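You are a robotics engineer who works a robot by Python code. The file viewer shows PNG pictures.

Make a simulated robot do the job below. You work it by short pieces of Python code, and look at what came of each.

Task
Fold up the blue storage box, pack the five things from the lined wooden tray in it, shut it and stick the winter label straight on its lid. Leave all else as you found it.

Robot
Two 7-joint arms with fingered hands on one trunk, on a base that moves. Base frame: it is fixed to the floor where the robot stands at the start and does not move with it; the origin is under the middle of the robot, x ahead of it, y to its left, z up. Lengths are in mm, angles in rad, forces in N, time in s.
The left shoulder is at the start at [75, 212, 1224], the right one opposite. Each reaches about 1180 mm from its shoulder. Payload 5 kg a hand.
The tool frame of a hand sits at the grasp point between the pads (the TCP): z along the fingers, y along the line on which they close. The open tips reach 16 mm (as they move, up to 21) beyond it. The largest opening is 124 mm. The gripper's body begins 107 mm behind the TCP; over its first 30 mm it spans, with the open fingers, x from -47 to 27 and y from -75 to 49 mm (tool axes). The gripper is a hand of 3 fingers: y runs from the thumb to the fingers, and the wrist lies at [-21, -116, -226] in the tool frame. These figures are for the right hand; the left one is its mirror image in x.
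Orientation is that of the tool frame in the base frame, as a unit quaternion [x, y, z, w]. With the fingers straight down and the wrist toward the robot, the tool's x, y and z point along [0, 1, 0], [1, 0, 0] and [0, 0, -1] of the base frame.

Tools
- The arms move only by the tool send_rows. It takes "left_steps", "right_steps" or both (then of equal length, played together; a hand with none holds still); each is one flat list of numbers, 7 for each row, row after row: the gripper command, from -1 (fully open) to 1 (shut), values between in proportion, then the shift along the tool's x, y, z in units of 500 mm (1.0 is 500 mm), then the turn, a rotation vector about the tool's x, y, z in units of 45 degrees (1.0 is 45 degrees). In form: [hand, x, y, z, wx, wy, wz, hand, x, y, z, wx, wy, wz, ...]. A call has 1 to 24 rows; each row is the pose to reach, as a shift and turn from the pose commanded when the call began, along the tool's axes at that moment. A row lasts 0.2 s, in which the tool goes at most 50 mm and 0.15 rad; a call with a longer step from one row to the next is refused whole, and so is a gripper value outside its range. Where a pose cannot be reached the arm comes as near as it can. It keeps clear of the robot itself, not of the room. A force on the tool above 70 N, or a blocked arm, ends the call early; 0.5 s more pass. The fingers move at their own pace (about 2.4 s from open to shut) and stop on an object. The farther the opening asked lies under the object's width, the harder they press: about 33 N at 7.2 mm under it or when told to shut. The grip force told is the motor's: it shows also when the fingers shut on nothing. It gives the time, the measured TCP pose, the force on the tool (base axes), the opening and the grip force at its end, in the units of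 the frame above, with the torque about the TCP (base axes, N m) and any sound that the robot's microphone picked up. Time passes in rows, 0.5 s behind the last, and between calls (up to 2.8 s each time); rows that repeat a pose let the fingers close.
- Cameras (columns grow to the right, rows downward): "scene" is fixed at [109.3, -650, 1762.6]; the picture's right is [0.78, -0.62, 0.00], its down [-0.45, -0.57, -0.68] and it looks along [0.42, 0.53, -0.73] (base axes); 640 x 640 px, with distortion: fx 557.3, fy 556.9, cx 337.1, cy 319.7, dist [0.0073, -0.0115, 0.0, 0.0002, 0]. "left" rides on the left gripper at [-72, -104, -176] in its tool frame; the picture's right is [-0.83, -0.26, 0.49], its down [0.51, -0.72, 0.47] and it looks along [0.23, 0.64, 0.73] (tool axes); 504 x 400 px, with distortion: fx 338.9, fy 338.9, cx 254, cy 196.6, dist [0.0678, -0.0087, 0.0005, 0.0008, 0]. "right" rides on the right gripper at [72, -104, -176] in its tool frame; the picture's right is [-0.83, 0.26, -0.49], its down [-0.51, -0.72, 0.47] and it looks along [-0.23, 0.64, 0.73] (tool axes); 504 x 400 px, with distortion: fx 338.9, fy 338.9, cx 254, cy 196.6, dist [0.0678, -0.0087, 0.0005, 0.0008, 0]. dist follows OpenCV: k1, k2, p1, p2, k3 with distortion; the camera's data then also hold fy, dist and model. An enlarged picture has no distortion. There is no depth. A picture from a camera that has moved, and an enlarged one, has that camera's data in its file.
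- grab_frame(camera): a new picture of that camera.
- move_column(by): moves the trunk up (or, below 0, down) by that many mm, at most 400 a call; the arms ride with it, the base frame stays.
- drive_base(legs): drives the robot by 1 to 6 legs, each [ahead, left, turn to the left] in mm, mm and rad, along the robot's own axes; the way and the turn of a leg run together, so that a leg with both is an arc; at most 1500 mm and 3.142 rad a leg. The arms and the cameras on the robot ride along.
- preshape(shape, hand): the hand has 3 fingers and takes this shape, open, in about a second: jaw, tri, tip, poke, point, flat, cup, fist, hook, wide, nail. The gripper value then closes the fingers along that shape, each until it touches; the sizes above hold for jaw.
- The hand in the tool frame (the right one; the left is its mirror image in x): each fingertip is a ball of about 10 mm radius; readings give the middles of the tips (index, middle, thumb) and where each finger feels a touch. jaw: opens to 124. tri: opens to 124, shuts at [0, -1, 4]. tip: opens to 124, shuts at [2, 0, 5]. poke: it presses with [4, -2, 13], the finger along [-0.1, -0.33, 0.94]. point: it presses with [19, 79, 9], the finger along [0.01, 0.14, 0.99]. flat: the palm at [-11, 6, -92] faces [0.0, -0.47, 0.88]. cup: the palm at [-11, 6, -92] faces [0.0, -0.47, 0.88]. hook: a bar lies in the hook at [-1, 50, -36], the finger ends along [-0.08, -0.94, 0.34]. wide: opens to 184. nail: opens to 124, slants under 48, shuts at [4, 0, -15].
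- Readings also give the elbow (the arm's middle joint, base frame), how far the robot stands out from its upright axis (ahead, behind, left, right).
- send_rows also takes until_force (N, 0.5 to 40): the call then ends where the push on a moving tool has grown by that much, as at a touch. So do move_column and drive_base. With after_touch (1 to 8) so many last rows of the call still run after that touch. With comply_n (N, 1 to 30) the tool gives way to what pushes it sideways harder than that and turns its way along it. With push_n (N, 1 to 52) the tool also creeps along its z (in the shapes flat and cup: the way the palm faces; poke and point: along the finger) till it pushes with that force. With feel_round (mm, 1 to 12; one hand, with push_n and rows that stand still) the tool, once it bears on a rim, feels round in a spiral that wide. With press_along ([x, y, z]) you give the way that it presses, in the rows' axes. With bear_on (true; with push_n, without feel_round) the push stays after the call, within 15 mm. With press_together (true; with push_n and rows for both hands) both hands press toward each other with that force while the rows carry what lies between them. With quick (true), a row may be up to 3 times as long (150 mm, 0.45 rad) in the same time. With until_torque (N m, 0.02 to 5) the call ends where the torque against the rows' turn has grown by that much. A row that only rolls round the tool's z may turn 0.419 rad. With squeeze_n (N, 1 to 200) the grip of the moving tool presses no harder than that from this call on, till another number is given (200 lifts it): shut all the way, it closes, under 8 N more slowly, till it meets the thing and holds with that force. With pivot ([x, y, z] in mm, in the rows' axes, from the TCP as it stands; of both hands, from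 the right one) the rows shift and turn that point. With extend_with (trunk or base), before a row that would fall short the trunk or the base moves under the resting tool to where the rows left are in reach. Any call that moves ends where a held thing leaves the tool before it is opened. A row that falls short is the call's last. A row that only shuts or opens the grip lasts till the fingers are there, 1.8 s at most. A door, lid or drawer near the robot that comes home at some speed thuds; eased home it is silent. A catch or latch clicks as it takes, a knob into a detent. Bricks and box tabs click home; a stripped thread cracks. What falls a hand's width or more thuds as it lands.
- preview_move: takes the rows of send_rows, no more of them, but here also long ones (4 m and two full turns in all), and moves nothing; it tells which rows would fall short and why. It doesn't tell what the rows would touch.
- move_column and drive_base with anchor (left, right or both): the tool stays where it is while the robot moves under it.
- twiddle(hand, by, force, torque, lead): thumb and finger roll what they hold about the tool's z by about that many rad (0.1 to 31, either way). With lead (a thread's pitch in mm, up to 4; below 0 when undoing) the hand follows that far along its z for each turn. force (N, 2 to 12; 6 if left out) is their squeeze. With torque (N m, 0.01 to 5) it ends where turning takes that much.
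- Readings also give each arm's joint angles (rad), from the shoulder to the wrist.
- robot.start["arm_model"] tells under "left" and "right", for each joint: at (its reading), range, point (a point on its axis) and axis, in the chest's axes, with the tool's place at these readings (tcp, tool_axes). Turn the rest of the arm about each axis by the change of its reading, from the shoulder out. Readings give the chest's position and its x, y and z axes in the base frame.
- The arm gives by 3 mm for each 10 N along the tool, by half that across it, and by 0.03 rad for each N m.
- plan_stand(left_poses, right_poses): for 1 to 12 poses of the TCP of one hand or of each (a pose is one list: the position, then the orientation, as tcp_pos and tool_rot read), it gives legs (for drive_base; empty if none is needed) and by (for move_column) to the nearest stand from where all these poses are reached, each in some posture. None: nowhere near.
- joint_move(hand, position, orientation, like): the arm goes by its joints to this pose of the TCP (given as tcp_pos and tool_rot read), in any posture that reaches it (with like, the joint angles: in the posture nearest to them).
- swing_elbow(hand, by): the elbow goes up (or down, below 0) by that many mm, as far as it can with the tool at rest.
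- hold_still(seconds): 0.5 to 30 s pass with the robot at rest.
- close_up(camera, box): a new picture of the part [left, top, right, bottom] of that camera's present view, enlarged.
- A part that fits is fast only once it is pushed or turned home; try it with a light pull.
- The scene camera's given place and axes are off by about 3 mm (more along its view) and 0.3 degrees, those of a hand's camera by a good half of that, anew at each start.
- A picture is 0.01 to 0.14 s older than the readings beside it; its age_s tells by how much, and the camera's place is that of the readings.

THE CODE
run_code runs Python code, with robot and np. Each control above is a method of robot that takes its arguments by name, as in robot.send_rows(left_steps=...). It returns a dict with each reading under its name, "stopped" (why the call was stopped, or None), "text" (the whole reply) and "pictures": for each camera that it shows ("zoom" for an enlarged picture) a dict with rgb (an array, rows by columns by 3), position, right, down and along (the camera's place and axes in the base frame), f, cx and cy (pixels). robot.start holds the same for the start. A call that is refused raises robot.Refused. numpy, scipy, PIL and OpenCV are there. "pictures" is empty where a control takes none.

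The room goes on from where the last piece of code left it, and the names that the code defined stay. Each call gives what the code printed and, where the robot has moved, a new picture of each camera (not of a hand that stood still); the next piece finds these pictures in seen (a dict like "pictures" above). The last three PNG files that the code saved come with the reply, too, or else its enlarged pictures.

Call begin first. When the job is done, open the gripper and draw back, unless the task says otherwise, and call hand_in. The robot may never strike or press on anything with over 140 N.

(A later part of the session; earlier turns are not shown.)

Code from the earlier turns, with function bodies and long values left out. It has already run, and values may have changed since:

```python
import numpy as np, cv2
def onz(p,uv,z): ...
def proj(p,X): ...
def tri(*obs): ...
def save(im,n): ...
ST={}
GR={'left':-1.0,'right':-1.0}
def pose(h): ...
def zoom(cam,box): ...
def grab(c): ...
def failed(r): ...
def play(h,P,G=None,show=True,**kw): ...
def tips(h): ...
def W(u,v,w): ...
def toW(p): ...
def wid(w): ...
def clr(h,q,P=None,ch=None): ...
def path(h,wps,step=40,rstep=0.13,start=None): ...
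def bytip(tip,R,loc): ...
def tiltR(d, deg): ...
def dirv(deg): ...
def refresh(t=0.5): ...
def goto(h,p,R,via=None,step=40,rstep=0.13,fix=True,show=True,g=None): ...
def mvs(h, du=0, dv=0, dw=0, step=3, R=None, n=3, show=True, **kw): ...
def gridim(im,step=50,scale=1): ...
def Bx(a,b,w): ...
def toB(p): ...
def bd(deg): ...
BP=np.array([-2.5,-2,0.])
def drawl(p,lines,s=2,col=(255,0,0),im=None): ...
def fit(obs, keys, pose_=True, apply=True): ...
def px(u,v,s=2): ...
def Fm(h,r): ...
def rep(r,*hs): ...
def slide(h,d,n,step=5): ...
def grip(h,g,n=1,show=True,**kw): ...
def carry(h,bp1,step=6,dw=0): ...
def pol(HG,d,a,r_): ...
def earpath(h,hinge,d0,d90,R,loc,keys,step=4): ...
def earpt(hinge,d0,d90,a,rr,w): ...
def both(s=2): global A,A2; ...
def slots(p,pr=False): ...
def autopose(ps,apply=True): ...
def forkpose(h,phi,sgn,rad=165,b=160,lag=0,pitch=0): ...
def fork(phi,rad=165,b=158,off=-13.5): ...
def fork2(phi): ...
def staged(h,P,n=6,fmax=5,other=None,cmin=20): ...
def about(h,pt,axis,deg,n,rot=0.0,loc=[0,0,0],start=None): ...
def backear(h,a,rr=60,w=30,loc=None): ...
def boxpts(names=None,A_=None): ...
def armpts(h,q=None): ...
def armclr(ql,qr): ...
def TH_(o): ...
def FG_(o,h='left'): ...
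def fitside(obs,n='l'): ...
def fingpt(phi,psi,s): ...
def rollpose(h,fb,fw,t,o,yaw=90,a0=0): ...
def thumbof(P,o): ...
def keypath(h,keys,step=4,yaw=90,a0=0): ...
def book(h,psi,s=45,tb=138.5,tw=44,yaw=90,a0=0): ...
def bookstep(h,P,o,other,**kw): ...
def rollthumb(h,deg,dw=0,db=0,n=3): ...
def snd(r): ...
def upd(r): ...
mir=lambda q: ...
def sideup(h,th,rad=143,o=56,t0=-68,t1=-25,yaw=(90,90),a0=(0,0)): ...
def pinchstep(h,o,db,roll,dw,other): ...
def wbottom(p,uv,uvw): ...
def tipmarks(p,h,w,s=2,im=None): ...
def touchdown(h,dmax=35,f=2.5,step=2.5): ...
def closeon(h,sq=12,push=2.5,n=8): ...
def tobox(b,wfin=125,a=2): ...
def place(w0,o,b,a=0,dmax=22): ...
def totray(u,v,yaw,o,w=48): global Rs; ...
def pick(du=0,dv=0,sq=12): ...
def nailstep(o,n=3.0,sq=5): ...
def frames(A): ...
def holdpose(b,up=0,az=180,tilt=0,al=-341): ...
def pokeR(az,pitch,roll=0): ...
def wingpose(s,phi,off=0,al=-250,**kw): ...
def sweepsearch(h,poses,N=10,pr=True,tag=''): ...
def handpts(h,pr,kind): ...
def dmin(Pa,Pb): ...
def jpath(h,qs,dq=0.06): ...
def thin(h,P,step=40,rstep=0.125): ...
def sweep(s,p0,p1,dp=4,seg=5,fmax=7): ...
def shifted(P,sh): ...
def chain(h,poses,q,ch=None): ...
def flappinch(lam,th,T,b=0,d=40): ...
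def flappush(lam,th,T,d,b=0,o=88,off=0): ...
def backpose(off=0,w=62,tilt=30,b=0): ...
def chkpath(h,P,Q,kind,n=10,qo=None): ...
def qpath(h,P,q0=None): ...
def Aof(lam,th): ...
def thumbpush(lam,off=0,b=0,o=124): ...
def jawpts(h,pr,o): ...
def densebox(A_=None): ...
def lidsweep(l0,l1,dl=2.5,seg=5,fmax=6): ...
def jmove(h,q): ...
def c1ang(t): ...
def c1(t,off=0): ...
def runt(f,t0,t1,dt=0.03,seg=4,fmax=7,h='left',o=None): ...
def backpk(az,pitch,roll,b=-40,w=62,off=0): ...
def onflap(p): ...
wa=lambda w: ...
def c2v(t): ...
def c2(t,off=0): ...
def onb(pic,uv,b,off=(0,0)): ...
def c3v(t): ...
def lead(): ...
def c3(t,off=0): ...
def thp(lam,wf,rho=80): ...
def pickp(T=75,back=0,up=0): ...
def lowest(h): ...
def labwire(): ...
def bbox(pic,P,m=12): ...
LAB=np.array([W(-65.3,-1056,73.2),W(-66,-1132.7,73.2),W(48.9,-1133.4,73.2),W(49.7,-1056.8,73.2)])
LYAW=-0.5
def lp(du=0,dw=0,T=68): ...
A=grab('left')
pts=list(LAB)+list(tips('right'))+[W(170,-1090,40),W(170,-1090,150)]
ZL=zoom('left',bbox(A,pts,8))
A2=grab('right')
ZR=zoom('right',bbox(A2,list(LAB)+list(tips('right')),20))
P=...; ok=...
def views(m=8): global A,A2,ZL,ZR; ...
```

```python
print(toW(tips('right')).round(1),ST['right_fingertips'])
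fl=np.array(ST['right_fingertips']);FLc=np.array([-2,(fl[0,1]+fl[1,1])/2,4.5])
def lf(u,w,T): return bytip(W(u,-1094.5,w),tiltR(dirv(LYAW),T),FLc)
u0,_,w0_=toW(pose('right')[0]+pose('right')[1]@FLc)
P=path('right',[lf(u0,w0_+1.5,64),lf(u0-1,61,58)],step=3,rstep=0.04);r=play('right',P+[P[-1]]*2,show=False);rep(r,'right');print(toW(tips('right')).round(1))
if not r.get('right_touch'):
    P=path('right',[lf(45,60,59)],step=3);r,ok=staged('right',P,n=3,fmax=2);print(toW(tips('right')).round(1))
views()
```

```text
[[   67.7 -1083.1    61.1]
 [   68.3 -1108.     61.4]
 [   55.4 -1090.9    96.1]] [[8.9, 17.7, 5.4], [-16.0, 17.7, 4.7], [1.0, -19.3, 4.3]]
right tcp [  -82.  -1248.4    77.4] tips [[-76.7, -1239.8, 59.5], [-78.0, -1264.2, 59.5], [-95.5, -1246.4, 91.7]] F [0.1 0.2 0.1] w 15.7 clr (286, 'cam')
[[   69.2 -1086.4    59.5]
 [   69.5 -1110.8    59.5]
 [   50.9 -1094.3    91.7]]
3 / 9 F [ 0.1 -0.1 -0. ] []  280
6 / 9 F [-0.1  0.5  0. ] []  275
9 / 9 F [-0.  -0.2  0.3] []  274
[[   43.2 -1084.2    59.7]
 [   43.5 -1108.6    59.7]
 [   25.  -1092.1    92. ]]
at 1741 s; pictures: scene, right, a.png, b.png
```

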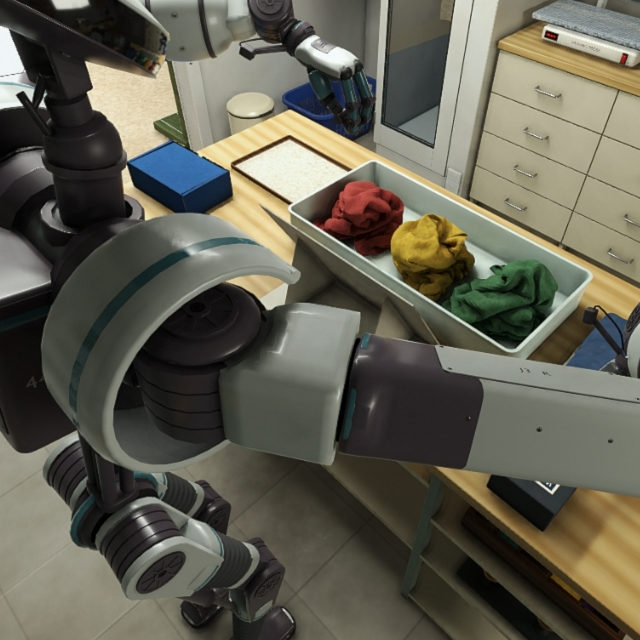

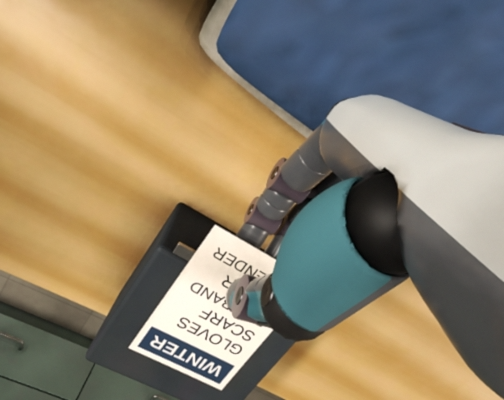

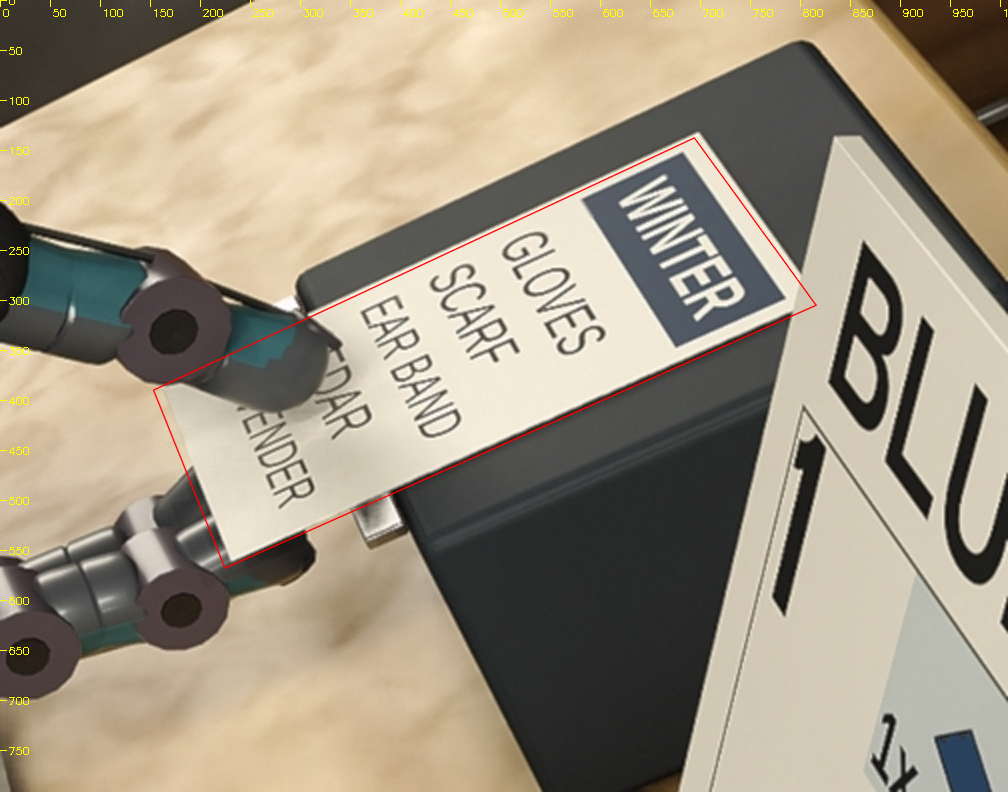

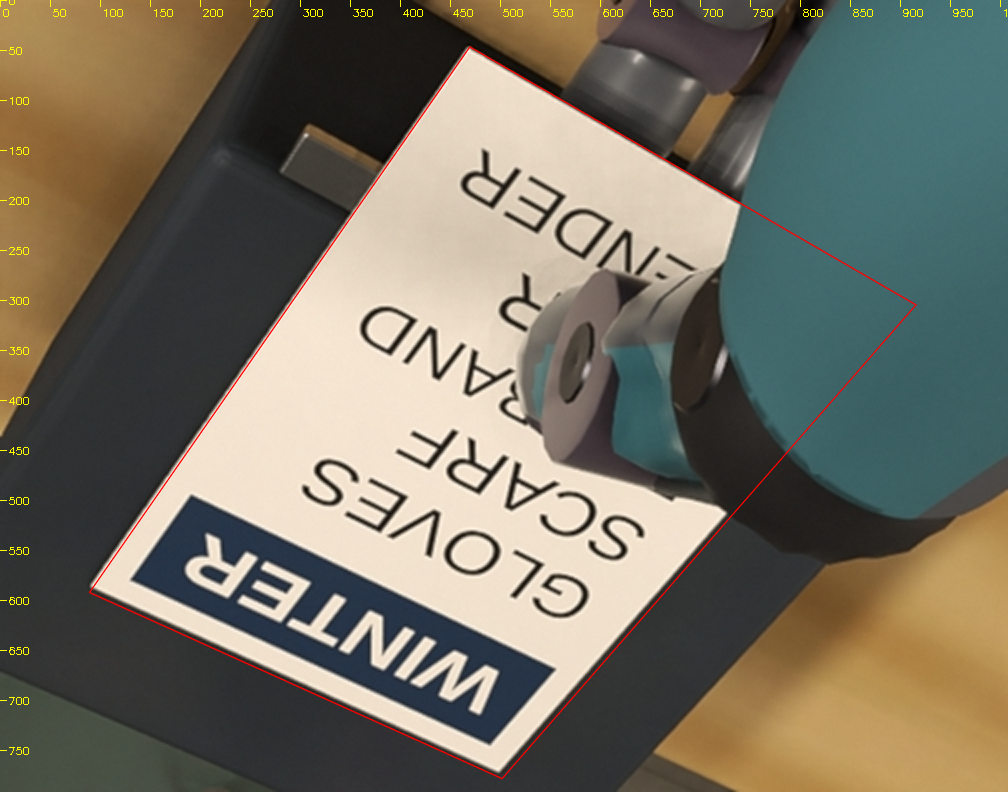

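```python
P=path('right',[lf(42,60,66),lp(0,0,70)],step=2,rstep=0.04);r,ok=staged('right',P,n=4,fmax=2)
r=goto('right',*lp(0,0,70));print(toW(tips('right')).round(1))
if ok and not r.get('right_touch'):
    r=grip('right',wid(6),n=3,squeeze_n=7);print(toW(tips('right')).round(1))
    r=grip('right',1.0,n=6,squeeze_n=7);print(toW(tips('right')).round(1),r['right_torque'])
views()
```

```text
4 / 6 F [ 0.3  0.4 -0.2] []  279
6 / 6 F [ 0.1 -0.1 -0.1] []  281
right tcp [ -106.1 -1242.5    76.5] tips [[-104.4, -1233.7, 58.0], [-105.6, -1258.1, 58.1], [-116.6, -1240.6, 93.2]] F [0.3 0.1 0.3] w 15.7 clr (279, 'cam')
[[   41.1 -1082.2    58. ]
 [   41.6 -1106.6    58.1]
 [   29.4 -1089.9    93.2]]
right tcp [ -105.8 -1242.3    76.3] tips [[-105.4, -1233.1, 62.9], [-107.3, -1257.7, 62.7], [-113.4, -1241.6, 89.0]] F [ 0.1  0.  -0.1] w 8.4 clr (279, 'cam')
  gf 0.0
[[   40.2 -1081.6    62.9]
 [   39.9 -1106.3    62.7]
 [   32.7 -1090.6    89. ]]
  > right_touch: [[8.3, 0.4, 2.4], [-16.3, -0.2, 1.5], [0.3, -2.6, 6.1]]
right tcp [ -106.2 -1242.1    76.7] tips [[-108.4, -1234.3, 68.6], [-108.6, -1257.3, 67.7], [-112.8, -1241.9, 84.7]] F [-0.5  0.3  0.8] w 0.3 clr (279, 'cam')
  gf 7.8
[[   37.2 -1083.     68.6]
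 [   38.6 -1106.     67.7]
 [   33.3 -1090.9    84.7]] [-0.01, 0.02, -0.03]
at 1748 s; pictures: scene, right, a.png, b.png
```

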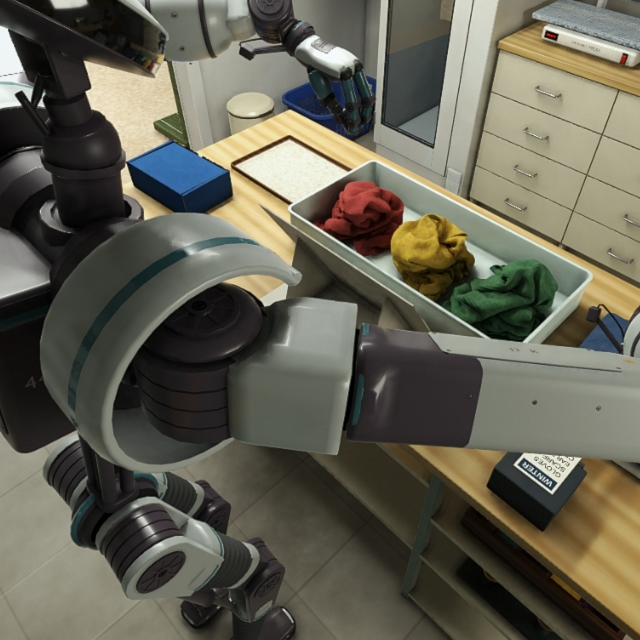

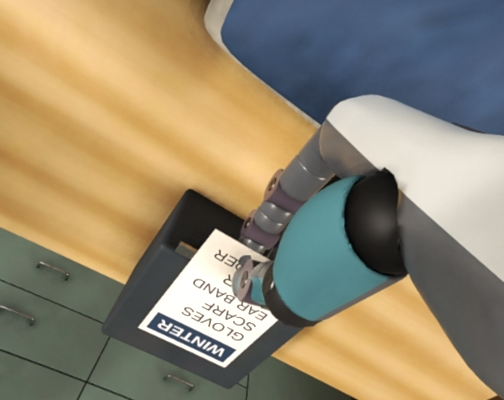

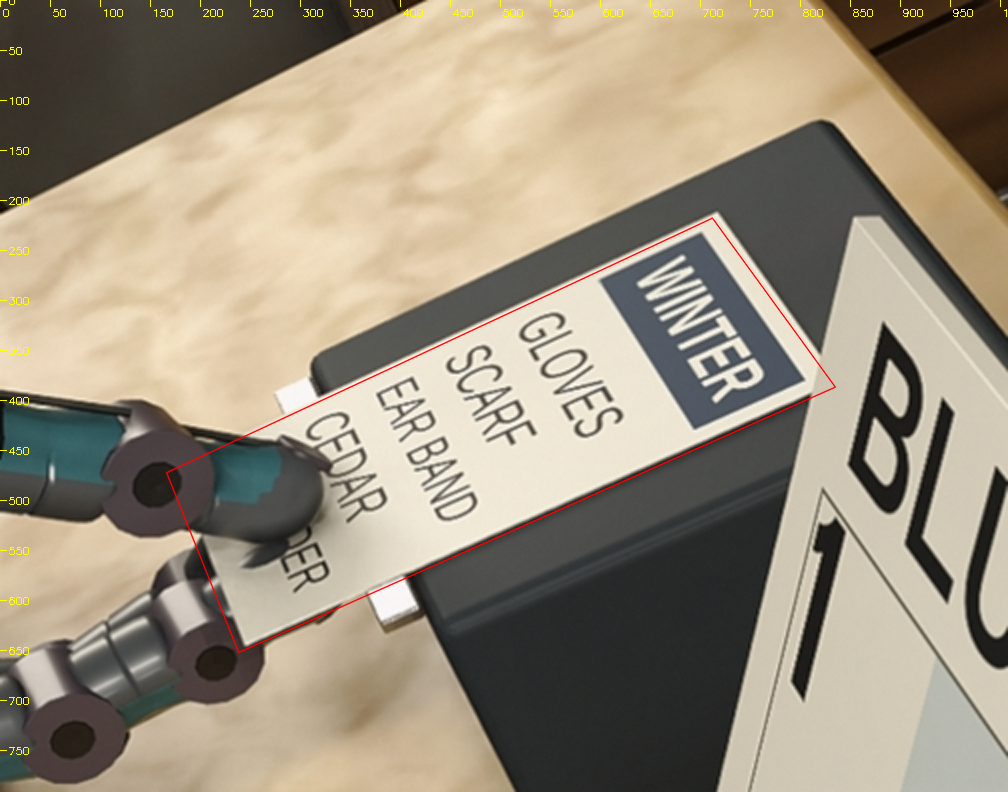

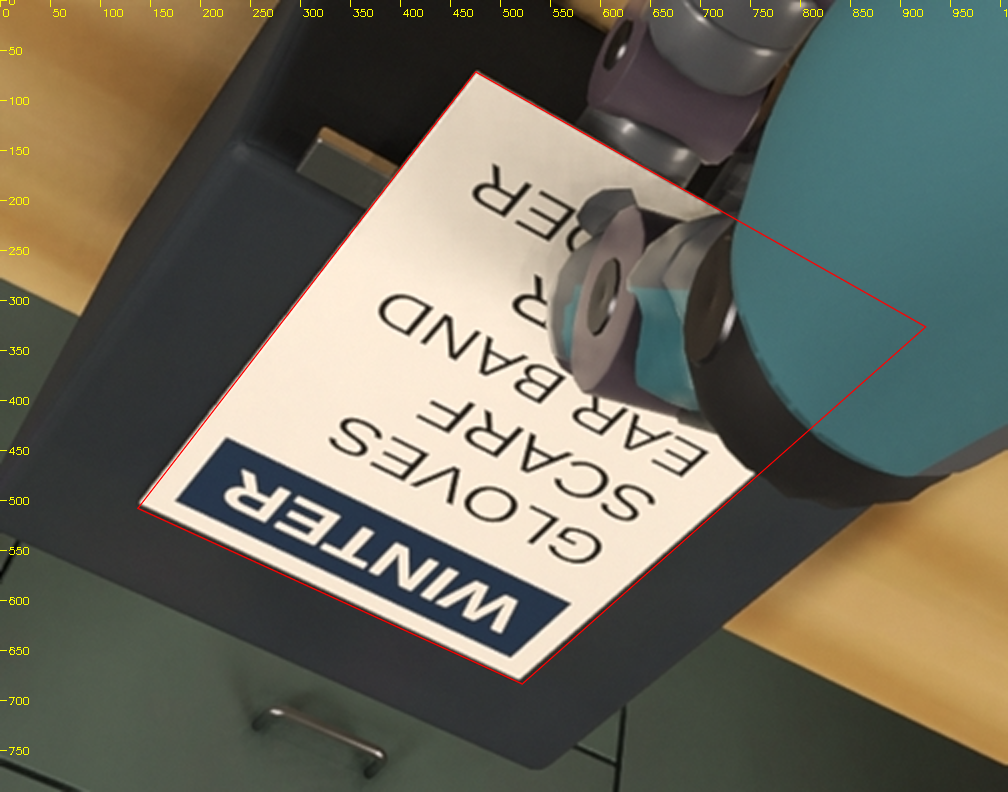

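```python
for du,dw in ((1,3),(1,4),(2,8)):
    r=mvs('right',du=du,dw=dw,step=1.5,show=False);print(toW(pose('right')[0]).round(1),Fm('right',r).round(1),r['right_torque'],r.get('right_touch'),ST['right_grip_width'],r['stopped'])
    if failed(r) or np.linalg.norm(Fm('right',r))>4: break
views()
```

```text
[   41.7 -1090.7    76.5] [0.2 0.2 0.2] [0.01, 0.04, 0.0] [[8.2, 0.2, 2.0], [-16.8, 0.4, 2.2], [-0.2, -1.9, 5.4]] 0.2 None
[   41.3 -1092.5    81.8] [-0.2  0.2  0.2] [0.01, 0.02, -0.01] [[8.2, 0.5, 2.7], [-15.8, 0.1, 1.5], [0.2, -2.2, 5.2]] 0.1 None
[   43.6 -1094.     89.2] [0.  0.3 0.4] [-0.03, 0.03, 0.01] [[8.0, -1.3, 2.9], [-16.3, -0.4, 2.1], [-0.1, -2.7, 4.7]] 0.1 None
at 1753 s; pictures: scene, right, a.png, b.png
```

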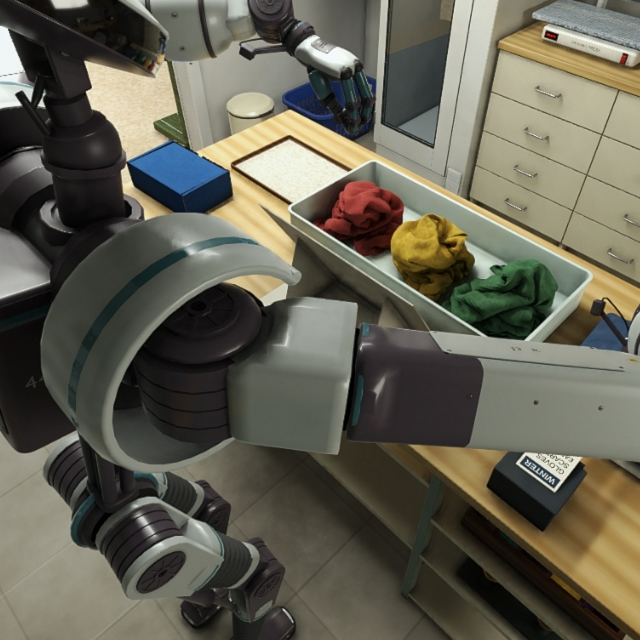

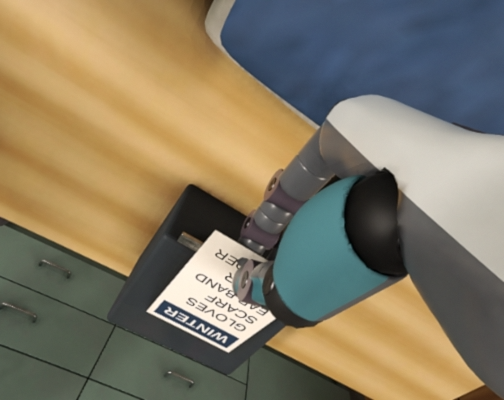

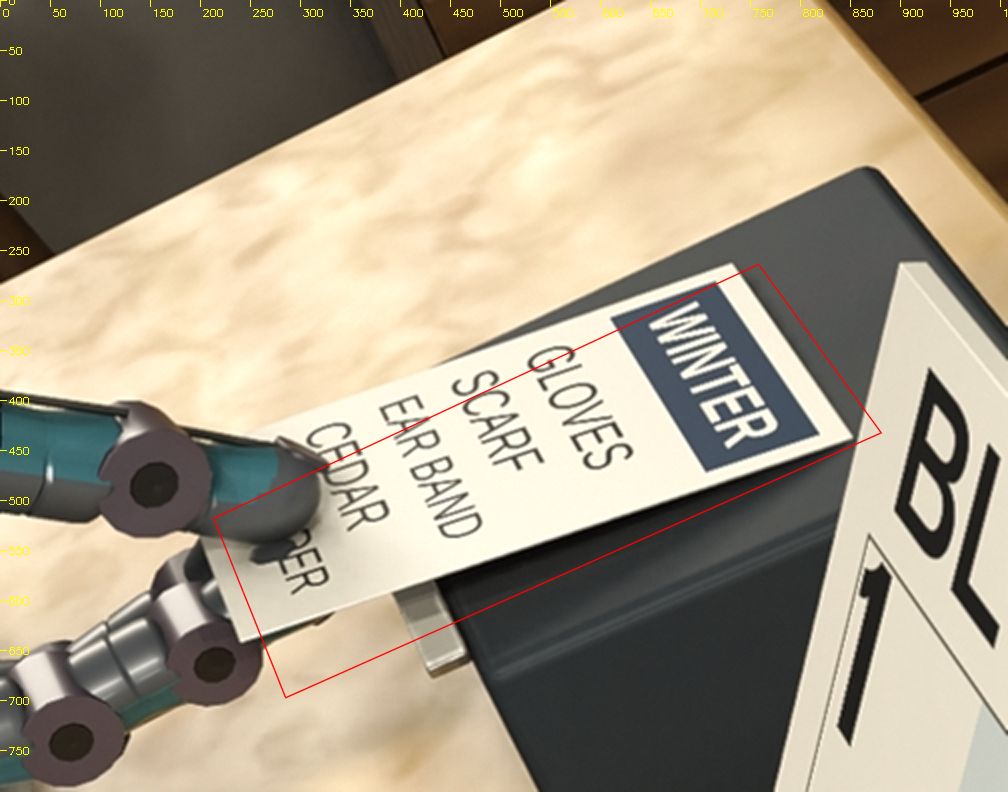

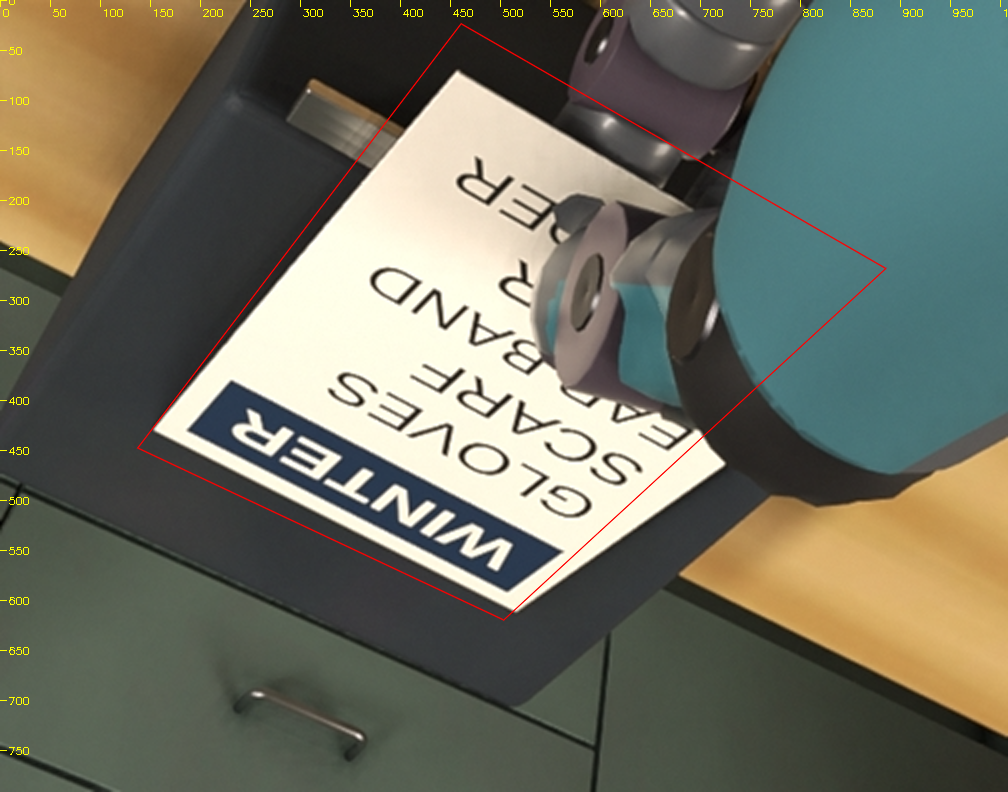

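```python
for dw in (15,20,30):
    r=mvs('right',du=1,dw=dw,step=3,show=False);print(toW(pose('right')[0]).round(1),Fm('right',r).round(1),r['right_torque'],r.get('right_touch'),ST['right_grip_width'],r['stopped'])
    if failed(r) or np.linalg.norm(Fm('right',r))>4: break
views()
```

```text
[   44.3 -1092.4   103.5] [0.1 0.1 0.1] [-0.03, -0.06, 0.0] [[7.6, -0.4, 3.0], [-15.6, -1.1, 3.3], [-0.9, -0.9, 3.8]] 0.1 None
[   45. -1092.   125.] [ 0.1 -0.1  0.2] [-0.04, 0.0, 0.01] [[7.8, -1.0, 3.3], [-16.1, -1.0, 2.8], [-0.4, -0.8, 3.4]] 0.1 None
[   45.8 -1091.9   153.2] [-0.  -0.1 -0.1] [-0.03, -0.02, 0.04] [[8.2, -0.6, 3.0], [-15.9, -1.0, 2.9], [-1.0, -0.7, 4.4]] 0.1 None
at 1761 s; pictures: scene, right, a.png, b.png
```

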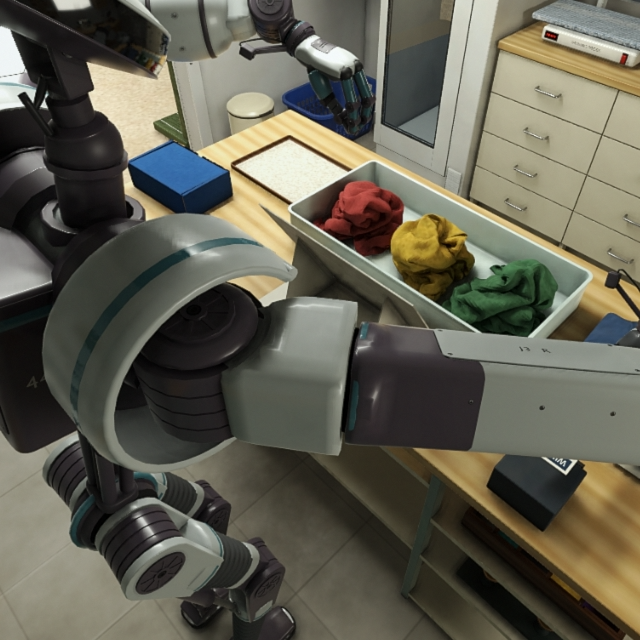

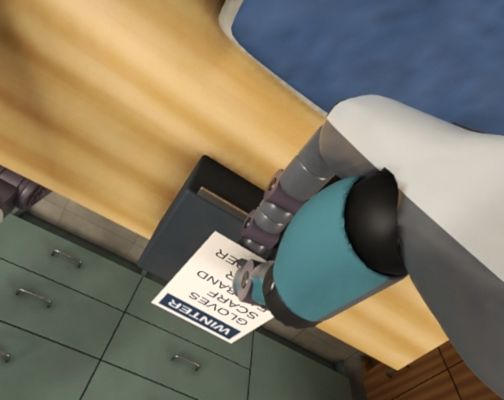

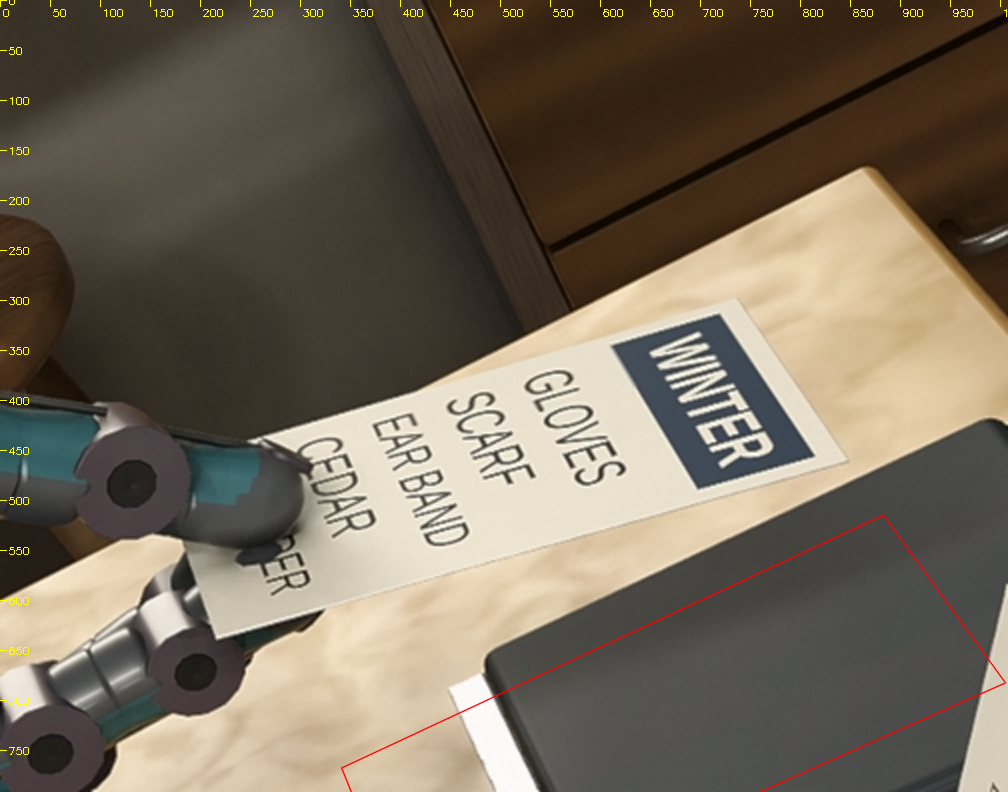

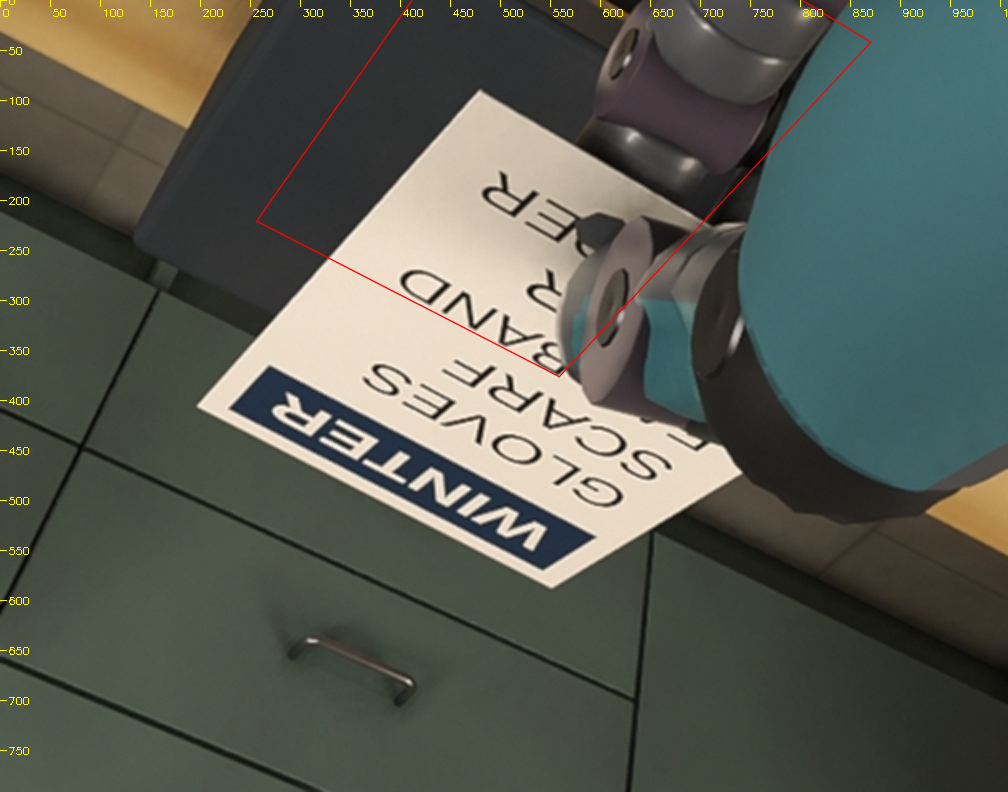

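```python
p,R=pose('right');LT=[]
for n,a_,b_ in (('near-left',(849,462),(197,405)),('near-right',(738,297),(552,588)),('far-left',(217,638),(480,90))):
    X,e=tri((ZL,px(*a_)),(ZR,px(*b_)));LT.append(R.T@(X-p));print(n,toW(X).round(1),e,LT[-1].round(1))
print(np.linalg.norm(LT[0]-LT[1]),np.linalg.norm(LT[0]-LT[2]))
REFC=[proj(A2,p+R@x)[0] for x in LT];print(REFC)
Wp=[(W(60,-1080,300),tiltR(dirv(0),70)),(W(130,-900,420),tiltR(dirv(0),66))]
P=path('right',Wp,step=18);Q=qpath('right',P);print(min(clr('right',q) for q in Q),armclr(ST['left_joint angles'],Q[-1]))
r,ok=staged('right',P,n=12,fmax=3);print(ST['right_joint angles'],toW(pose('right')[0]),lowest('right'),lowest('left'))
Z=zoom('right',[140,215,290,350])
```

```text
near-left [  -56.6 -1058.5   129.1] [0.4, 0.4] [ 32.5 -12.1 104.6]
near-right [  -58.3 -1135.3   131.1] [0.5, 0.5] [-44.3 -14.  105. ]
far-left [   55.2 -1059.6   153.4] [0.5, 0.5] [32.3  2.8 -8.8]
76.82654294339085 114.3672143392402
[array([151.01, 302.64]), array([230.99, 344.04]), array([215.06, 231.58])]
maxerr 0.3 [ 2.04  0.7  -1.87  1.34  2.08 -1.91  0.64]
(298, 'hand') (293, 'upper', 'upper')
12 / 22 F [-0.4  0.1  0.5] ['right_touch: [[7.4, -1.3, 3.2], [-16.1, -0.7, 3.3], [0.1, -1.0, 4.3]]']  318
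22 / 22 F [0.4 0.2 0. ] ['right_touch: [[7.7, -0.9, 3.6], [-15.8, -1.5, 3.8], [0.2, -1.2, 4.5]]']  308
[2.019, 0.684, -1.866, 1.304, 2.079, -1.908, 0.621] [ 135.13 -899.95  419.7 ] (np.float64(409.3758879991897), np.float64(401.4342653111232)) (np.float64(487.7495476581721), np.float64(408.2804356590559))
at 1766 s; pictures: scene, right, 1660_zoom.png
```

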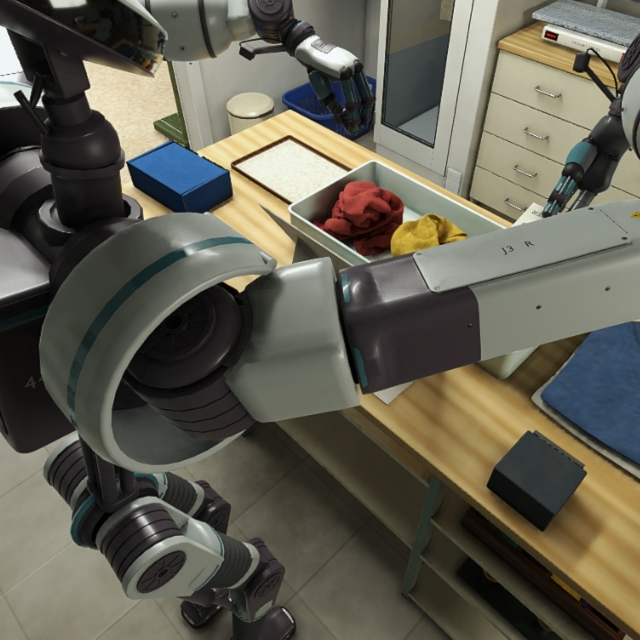

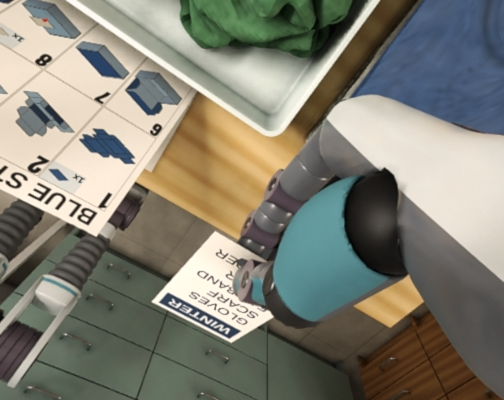

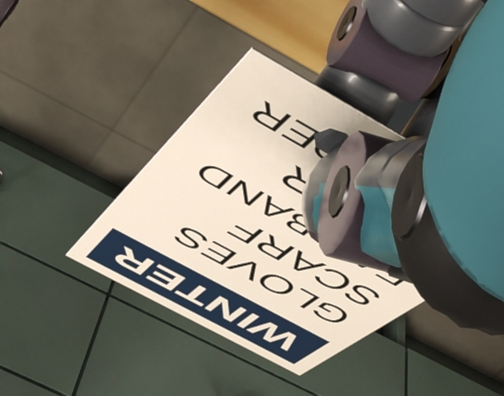

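```python
r=upd(robot.drive_base(legs=[[0,400,0]]));print(r['stopped'],r.get('right_touch'))
if not r['stopped']:
    r=upd(robot.drive_base(legs=[[0,416,0]]));print(r['stopped'],r.get('right_touch'))
print(ST['robot x, y, heading'],toW(np.array([*ST['robot x, y, heading'][:2],800.])),toB(pose('right')[0]),toB(pose('left')[0]))
both()
```

```text
None [[8.6, -0.8, 3.8], [-15.1, -1.1, 4.1], [0.5, -1.2, 4.2]]
None [[9.1, -1.1, 4.3], [-14.5, -2.1, 3.9], [-0.3, -1.4, 3.8]]
[74.7, 701.3, 0.105] [-488.16  177.49    0.  ] [  63.91 -238.35  420.3 ] [ 76.32 177.26 422.9 ]
at 1776 s; pictures: scene, right, left, a.png, b.png
```

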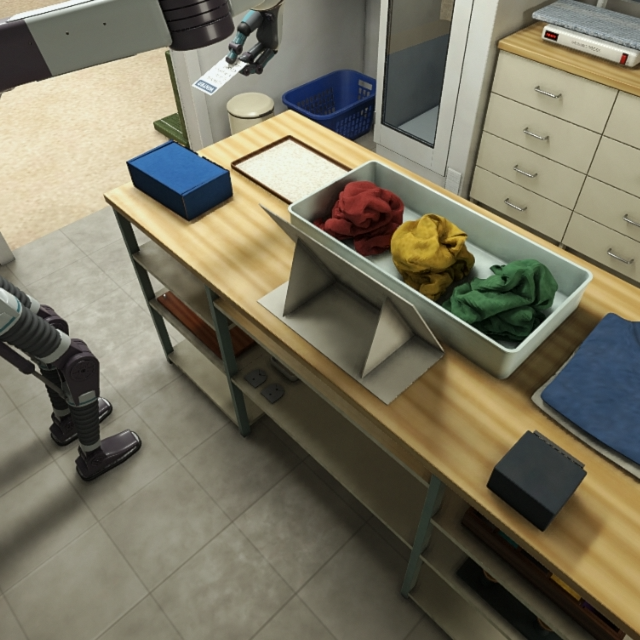

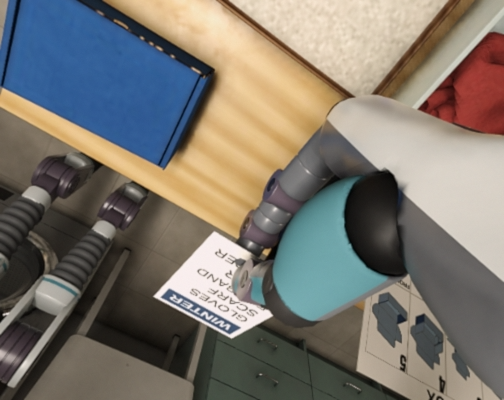

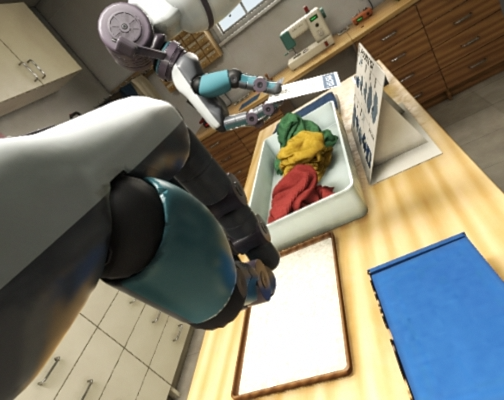

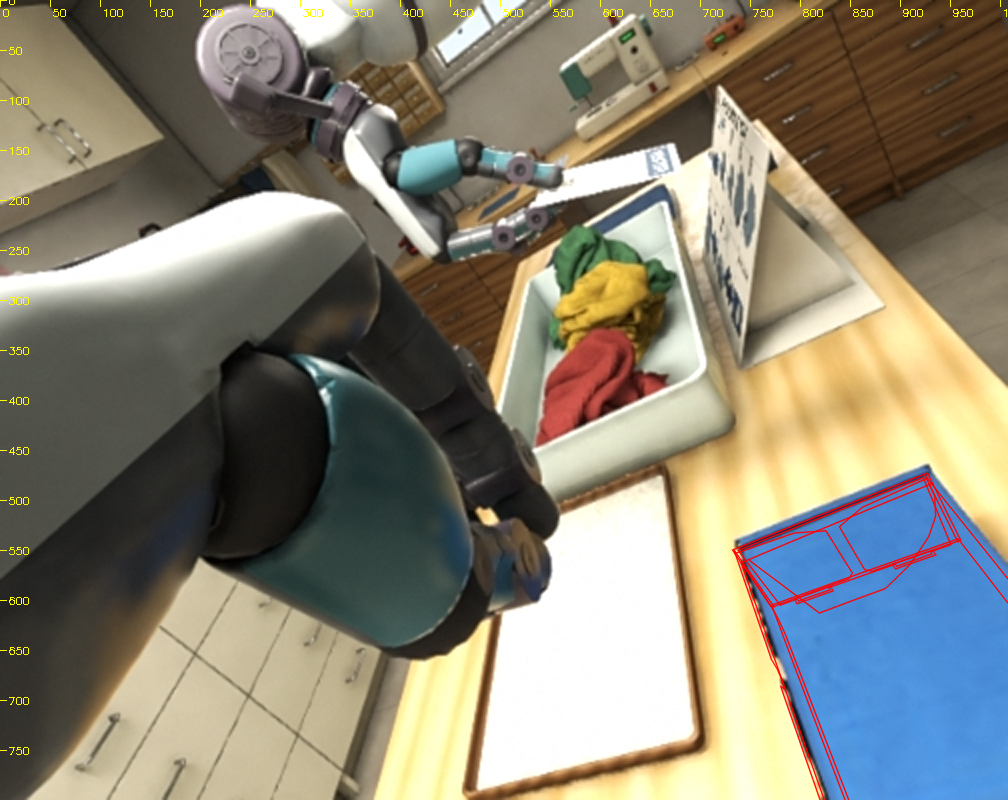

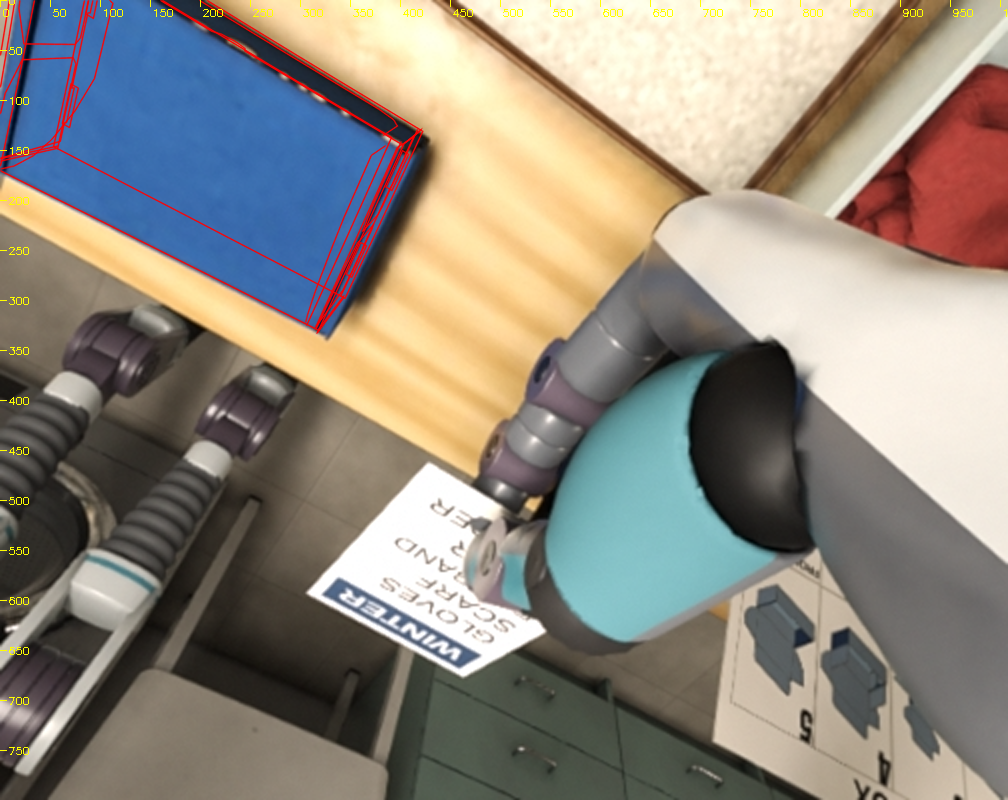

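```python
BP[1]-=6
PLv2=(Bx(95,235,260),tiltR(bd(-88),-8))
P=path('left',[PLv2],step=30);Q=qpath('left',P);r,ok=staged('left',P,n=12,fmax=3)
Wp=[(Bx(60,-60,300),tiltR(bd(0),66)),(Bx(47,26,175),tiltR(bd(0),66))]
P=path('right',Wp,step=18);Q=qpath('right',P);ac=min(armclr(ST['left_joint angles'],q) for q in Q);print(ac,min(clr('right',q) for q in Q))
if ac[0]>40:
    r,ok=staged('right',P,n=12,fmax=3);r=goto('right',*Wp[-1]);print(ST['right_joint angles'])
def topwire(): 
    return [np.array([Bx(a,b,86) for a,b in((83.5,128.5),(83.5,-128.5),(-83.5,-128.5),(-83.5,128.5),(83.5,128.5))]),np.array([Bx(a,b,85-a*0.035) for a,b in((57.3,58.8),(57.3,-17.8),(-57.3,-17.8),(-57.3,58.8),(57.3,58.8))])]
def heldlab():
    p,R=pose('right');L=[LT[0],LT[1],LT[1]+LT[2]-LT[0],LT[2],LT[0]];return np.array([p+R@x for x in L])
def views2(m=10):
    global A,A2,ZL,ZR
    refresh();pts=list(topwire()[0])+list(heldlab())
    A=grab('left');ZL=zoom('left',bbox(A,pts,m));save(gridim(drawl(ZL,topwire()+[heldlab()])),'a.png')
    A2=grab('right');ZR=zoom('right',bbox(A2,pts,m));save(gridim(drawl(ZR,topwire()+[heldlab()])),'b.png')
views2()
```

```text
maxerr 0.0 [ 1.69  1.08 -1.66  1.78  2.16 -0.91 -1.03]
6 / 6 F [-0.1 -0.  -0.6] []  739
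maxerr 0.2 [ 1.72  0.31 -1.91  1.26  2.01 -1.56  0.81]
(98, 'hand', 'cam') (269, 'upper')
12 / 21 F [ 0.1 -0.1 -0.3] ['right_touch: [[9.0, -0.7, 3.6], [-14.6, -2.1, 3.8], [-0.3, -0.9, 4.4]]']  290
21 / 21 F [ 0.1 -0.3  0.2] ['right_touch: [[8.2, -0.8, 3.9], [-15.5, -2.6, 3.8], [-0.2, -1.2, 4.3]]']  267
  > right_touch: [[8.6, -1.1, 5.0], [-14.6, -1.1, 3.9], [-0.6, -2.7, 4.1]]
right tcp [ 46.4  26.1 175.2] tips [[44.3, 36.0, 166.9], [44.6, 11.5, 167.2], [38.6, 25.8, 182.2]] F [-0.4  0.5  0.2] w 0.0 clr (268, 'upper')
[1.717, 0.309, -1.902, 1.26, 2.009, -1.562, 0.801]
at 1786 s; pictures: scene, right, left, a.png, b.png
```

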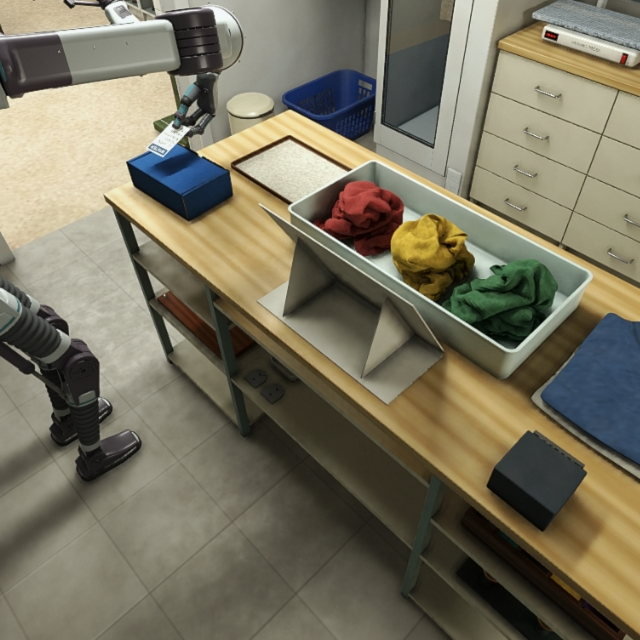

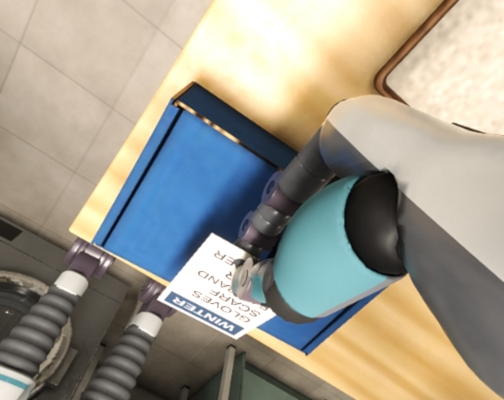

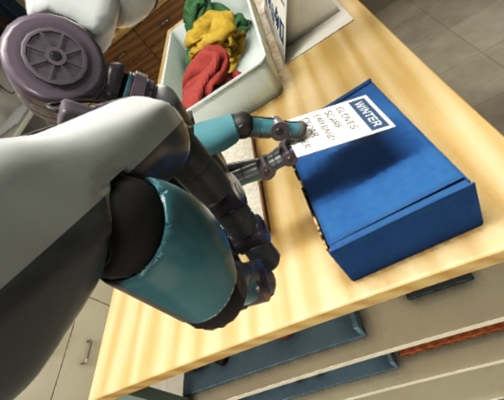

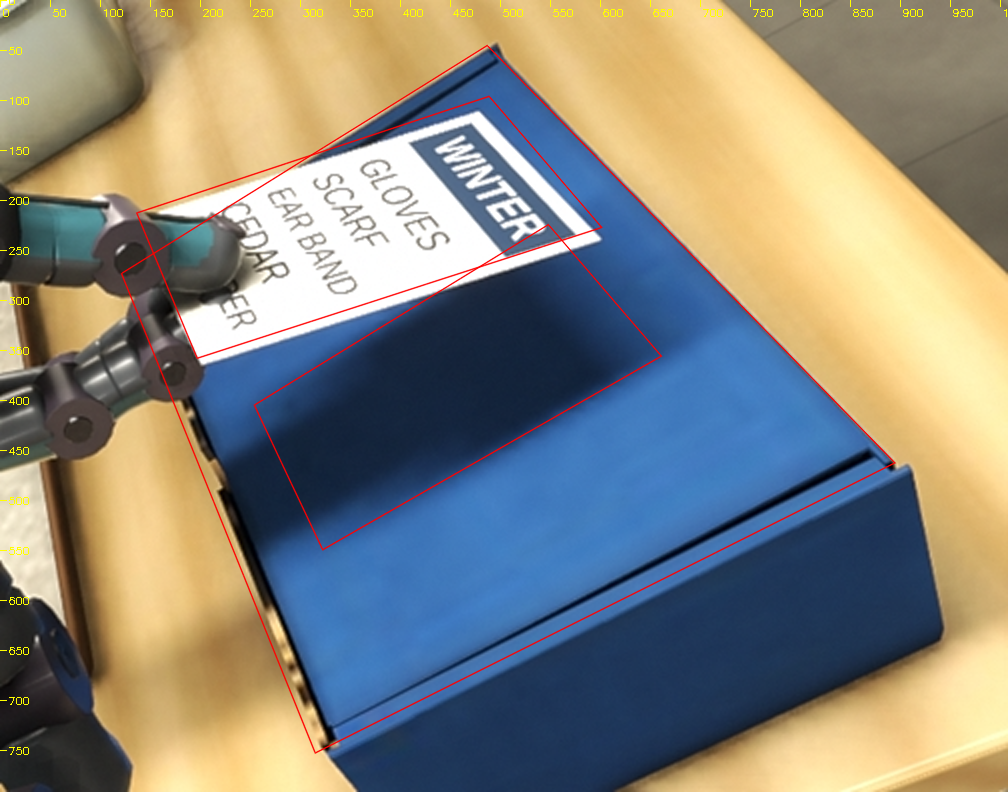

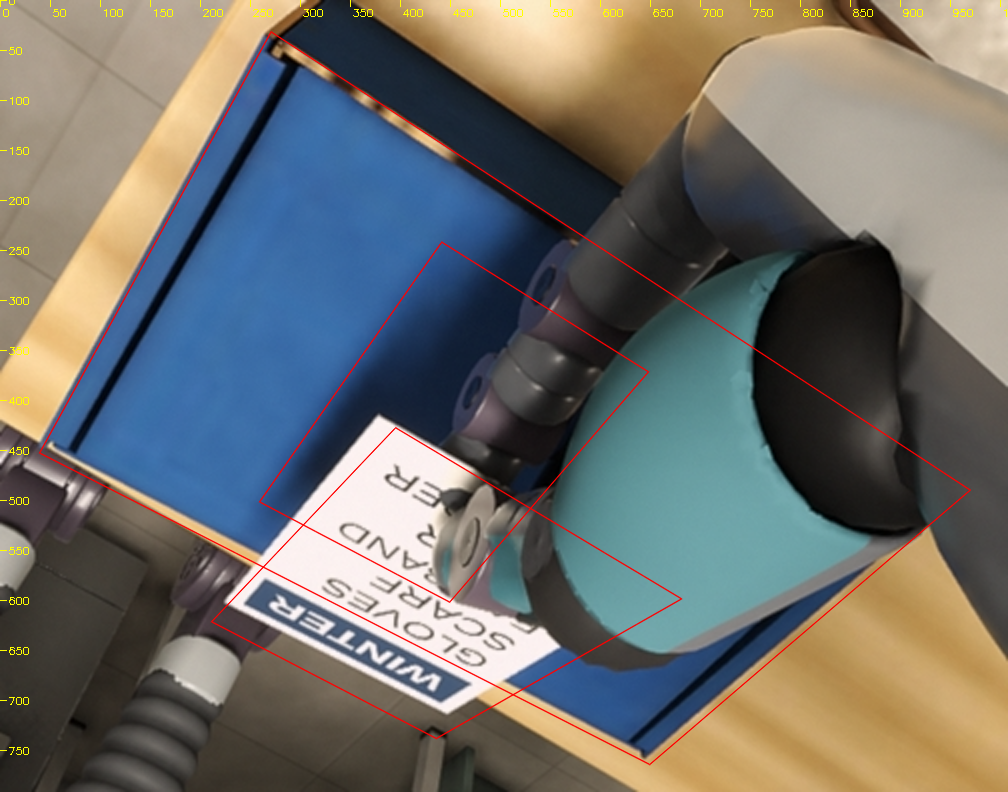

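```python
BC={}
for n,a_,b_ in (('back-right',(497,44),(645,757)),('back-left',(912,468),(42,446)),('front-left',(331,749),(267,42))):
    X,e=tri((ZL,px(*a_)),(ZR,px(*b_)));BC[n]=X;print(n,toB(X).round(1),e)
def meas_label(pp):
    global LT
    p,R=pose('right');LT=[]
    for n,a_,b_ in pp:
        X,e=tri((ZL,px(*a_)),(ZR,px(*b_)));LT.append(R.T@(X-p));print(n,toB(X).round(1),e,LT[-1].round(1))
    print(np.linalg.norm(LT[0]-LT[1]),np.linalg.norm(LT[0]-LT[2]))
meas_label((('near-left',(601,239),(225,599)),('near-right',(479,111),(447,714)),('far-left',(203,364),(378,415))))
def angs(pic,uvs,z):
    P=[toB(onz(pic,px(*uv),800+z)) for uv in uvs];d=P[1]-P[0];return np.round(P,1)[:,:2].tolist(),round(float(np.degrees(np.arctan2(d[1],d[0]))),2)
print('L back edge',angs(ZL,[(503,52),(893,465)],86),'L front edge',angs(ZL,[(185,402),(322,742)],86),'L left wall',angs(ZL,[(912,468),(331,749)],86),'L lid gap',angs(ZL,[(868,453),(332,727)],85))
print('R back edge',angs(ZR,[(50,447),(640,755)],86),'R front',angs(ZR,[(283,41),(575,240)],86),'R left wall',angs(ZR,[(42,446),(267,42)],86))
```

```text
back-right [ -87.  -129.9   81.5] [1.2, 1.2]
back-left [-86.8 129.1  80.2] [0.7, 0.7]
front-left [ 79.4 128.2  83.3] [0.2, 0.2]
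near-left [-52.8  57.4 137.2] [1.3, 1.3] [ 30.9  -5.4 106.1]
near-right [-50.8 -18.5 140.4] [1.0, 1.0] [-45.   -7.8 102.7]
far-left [ 55.1  62.5 176. ] [0.6, 0.6] [36.3  3.  -8.2]
76.02726760447946 114.78745593435978
L back edge ([[-85.9, -118.7], [-82.8, 129.0]], 89.28) L front edge ([[79.4, -34.9], [80.4, 126.4]], 89.63) L left wall ([[-85.6, 132.4], [78.8, 129.9]], -0.86) L lid gap ([[-80.8, 121.5], [76.2, 122.7]], 0.41)
R back edge ([[-79.2, 126.3], [-81.5, -122.4]], -90.53) R front ([[83.2, 124.6], [81.2, 27.8]], -91.15) R left wall ([[-80.4, 128.7], [80.5, 128.0]], -0.25)
at 1786 s; pictures: none, as the robot has not moved
```

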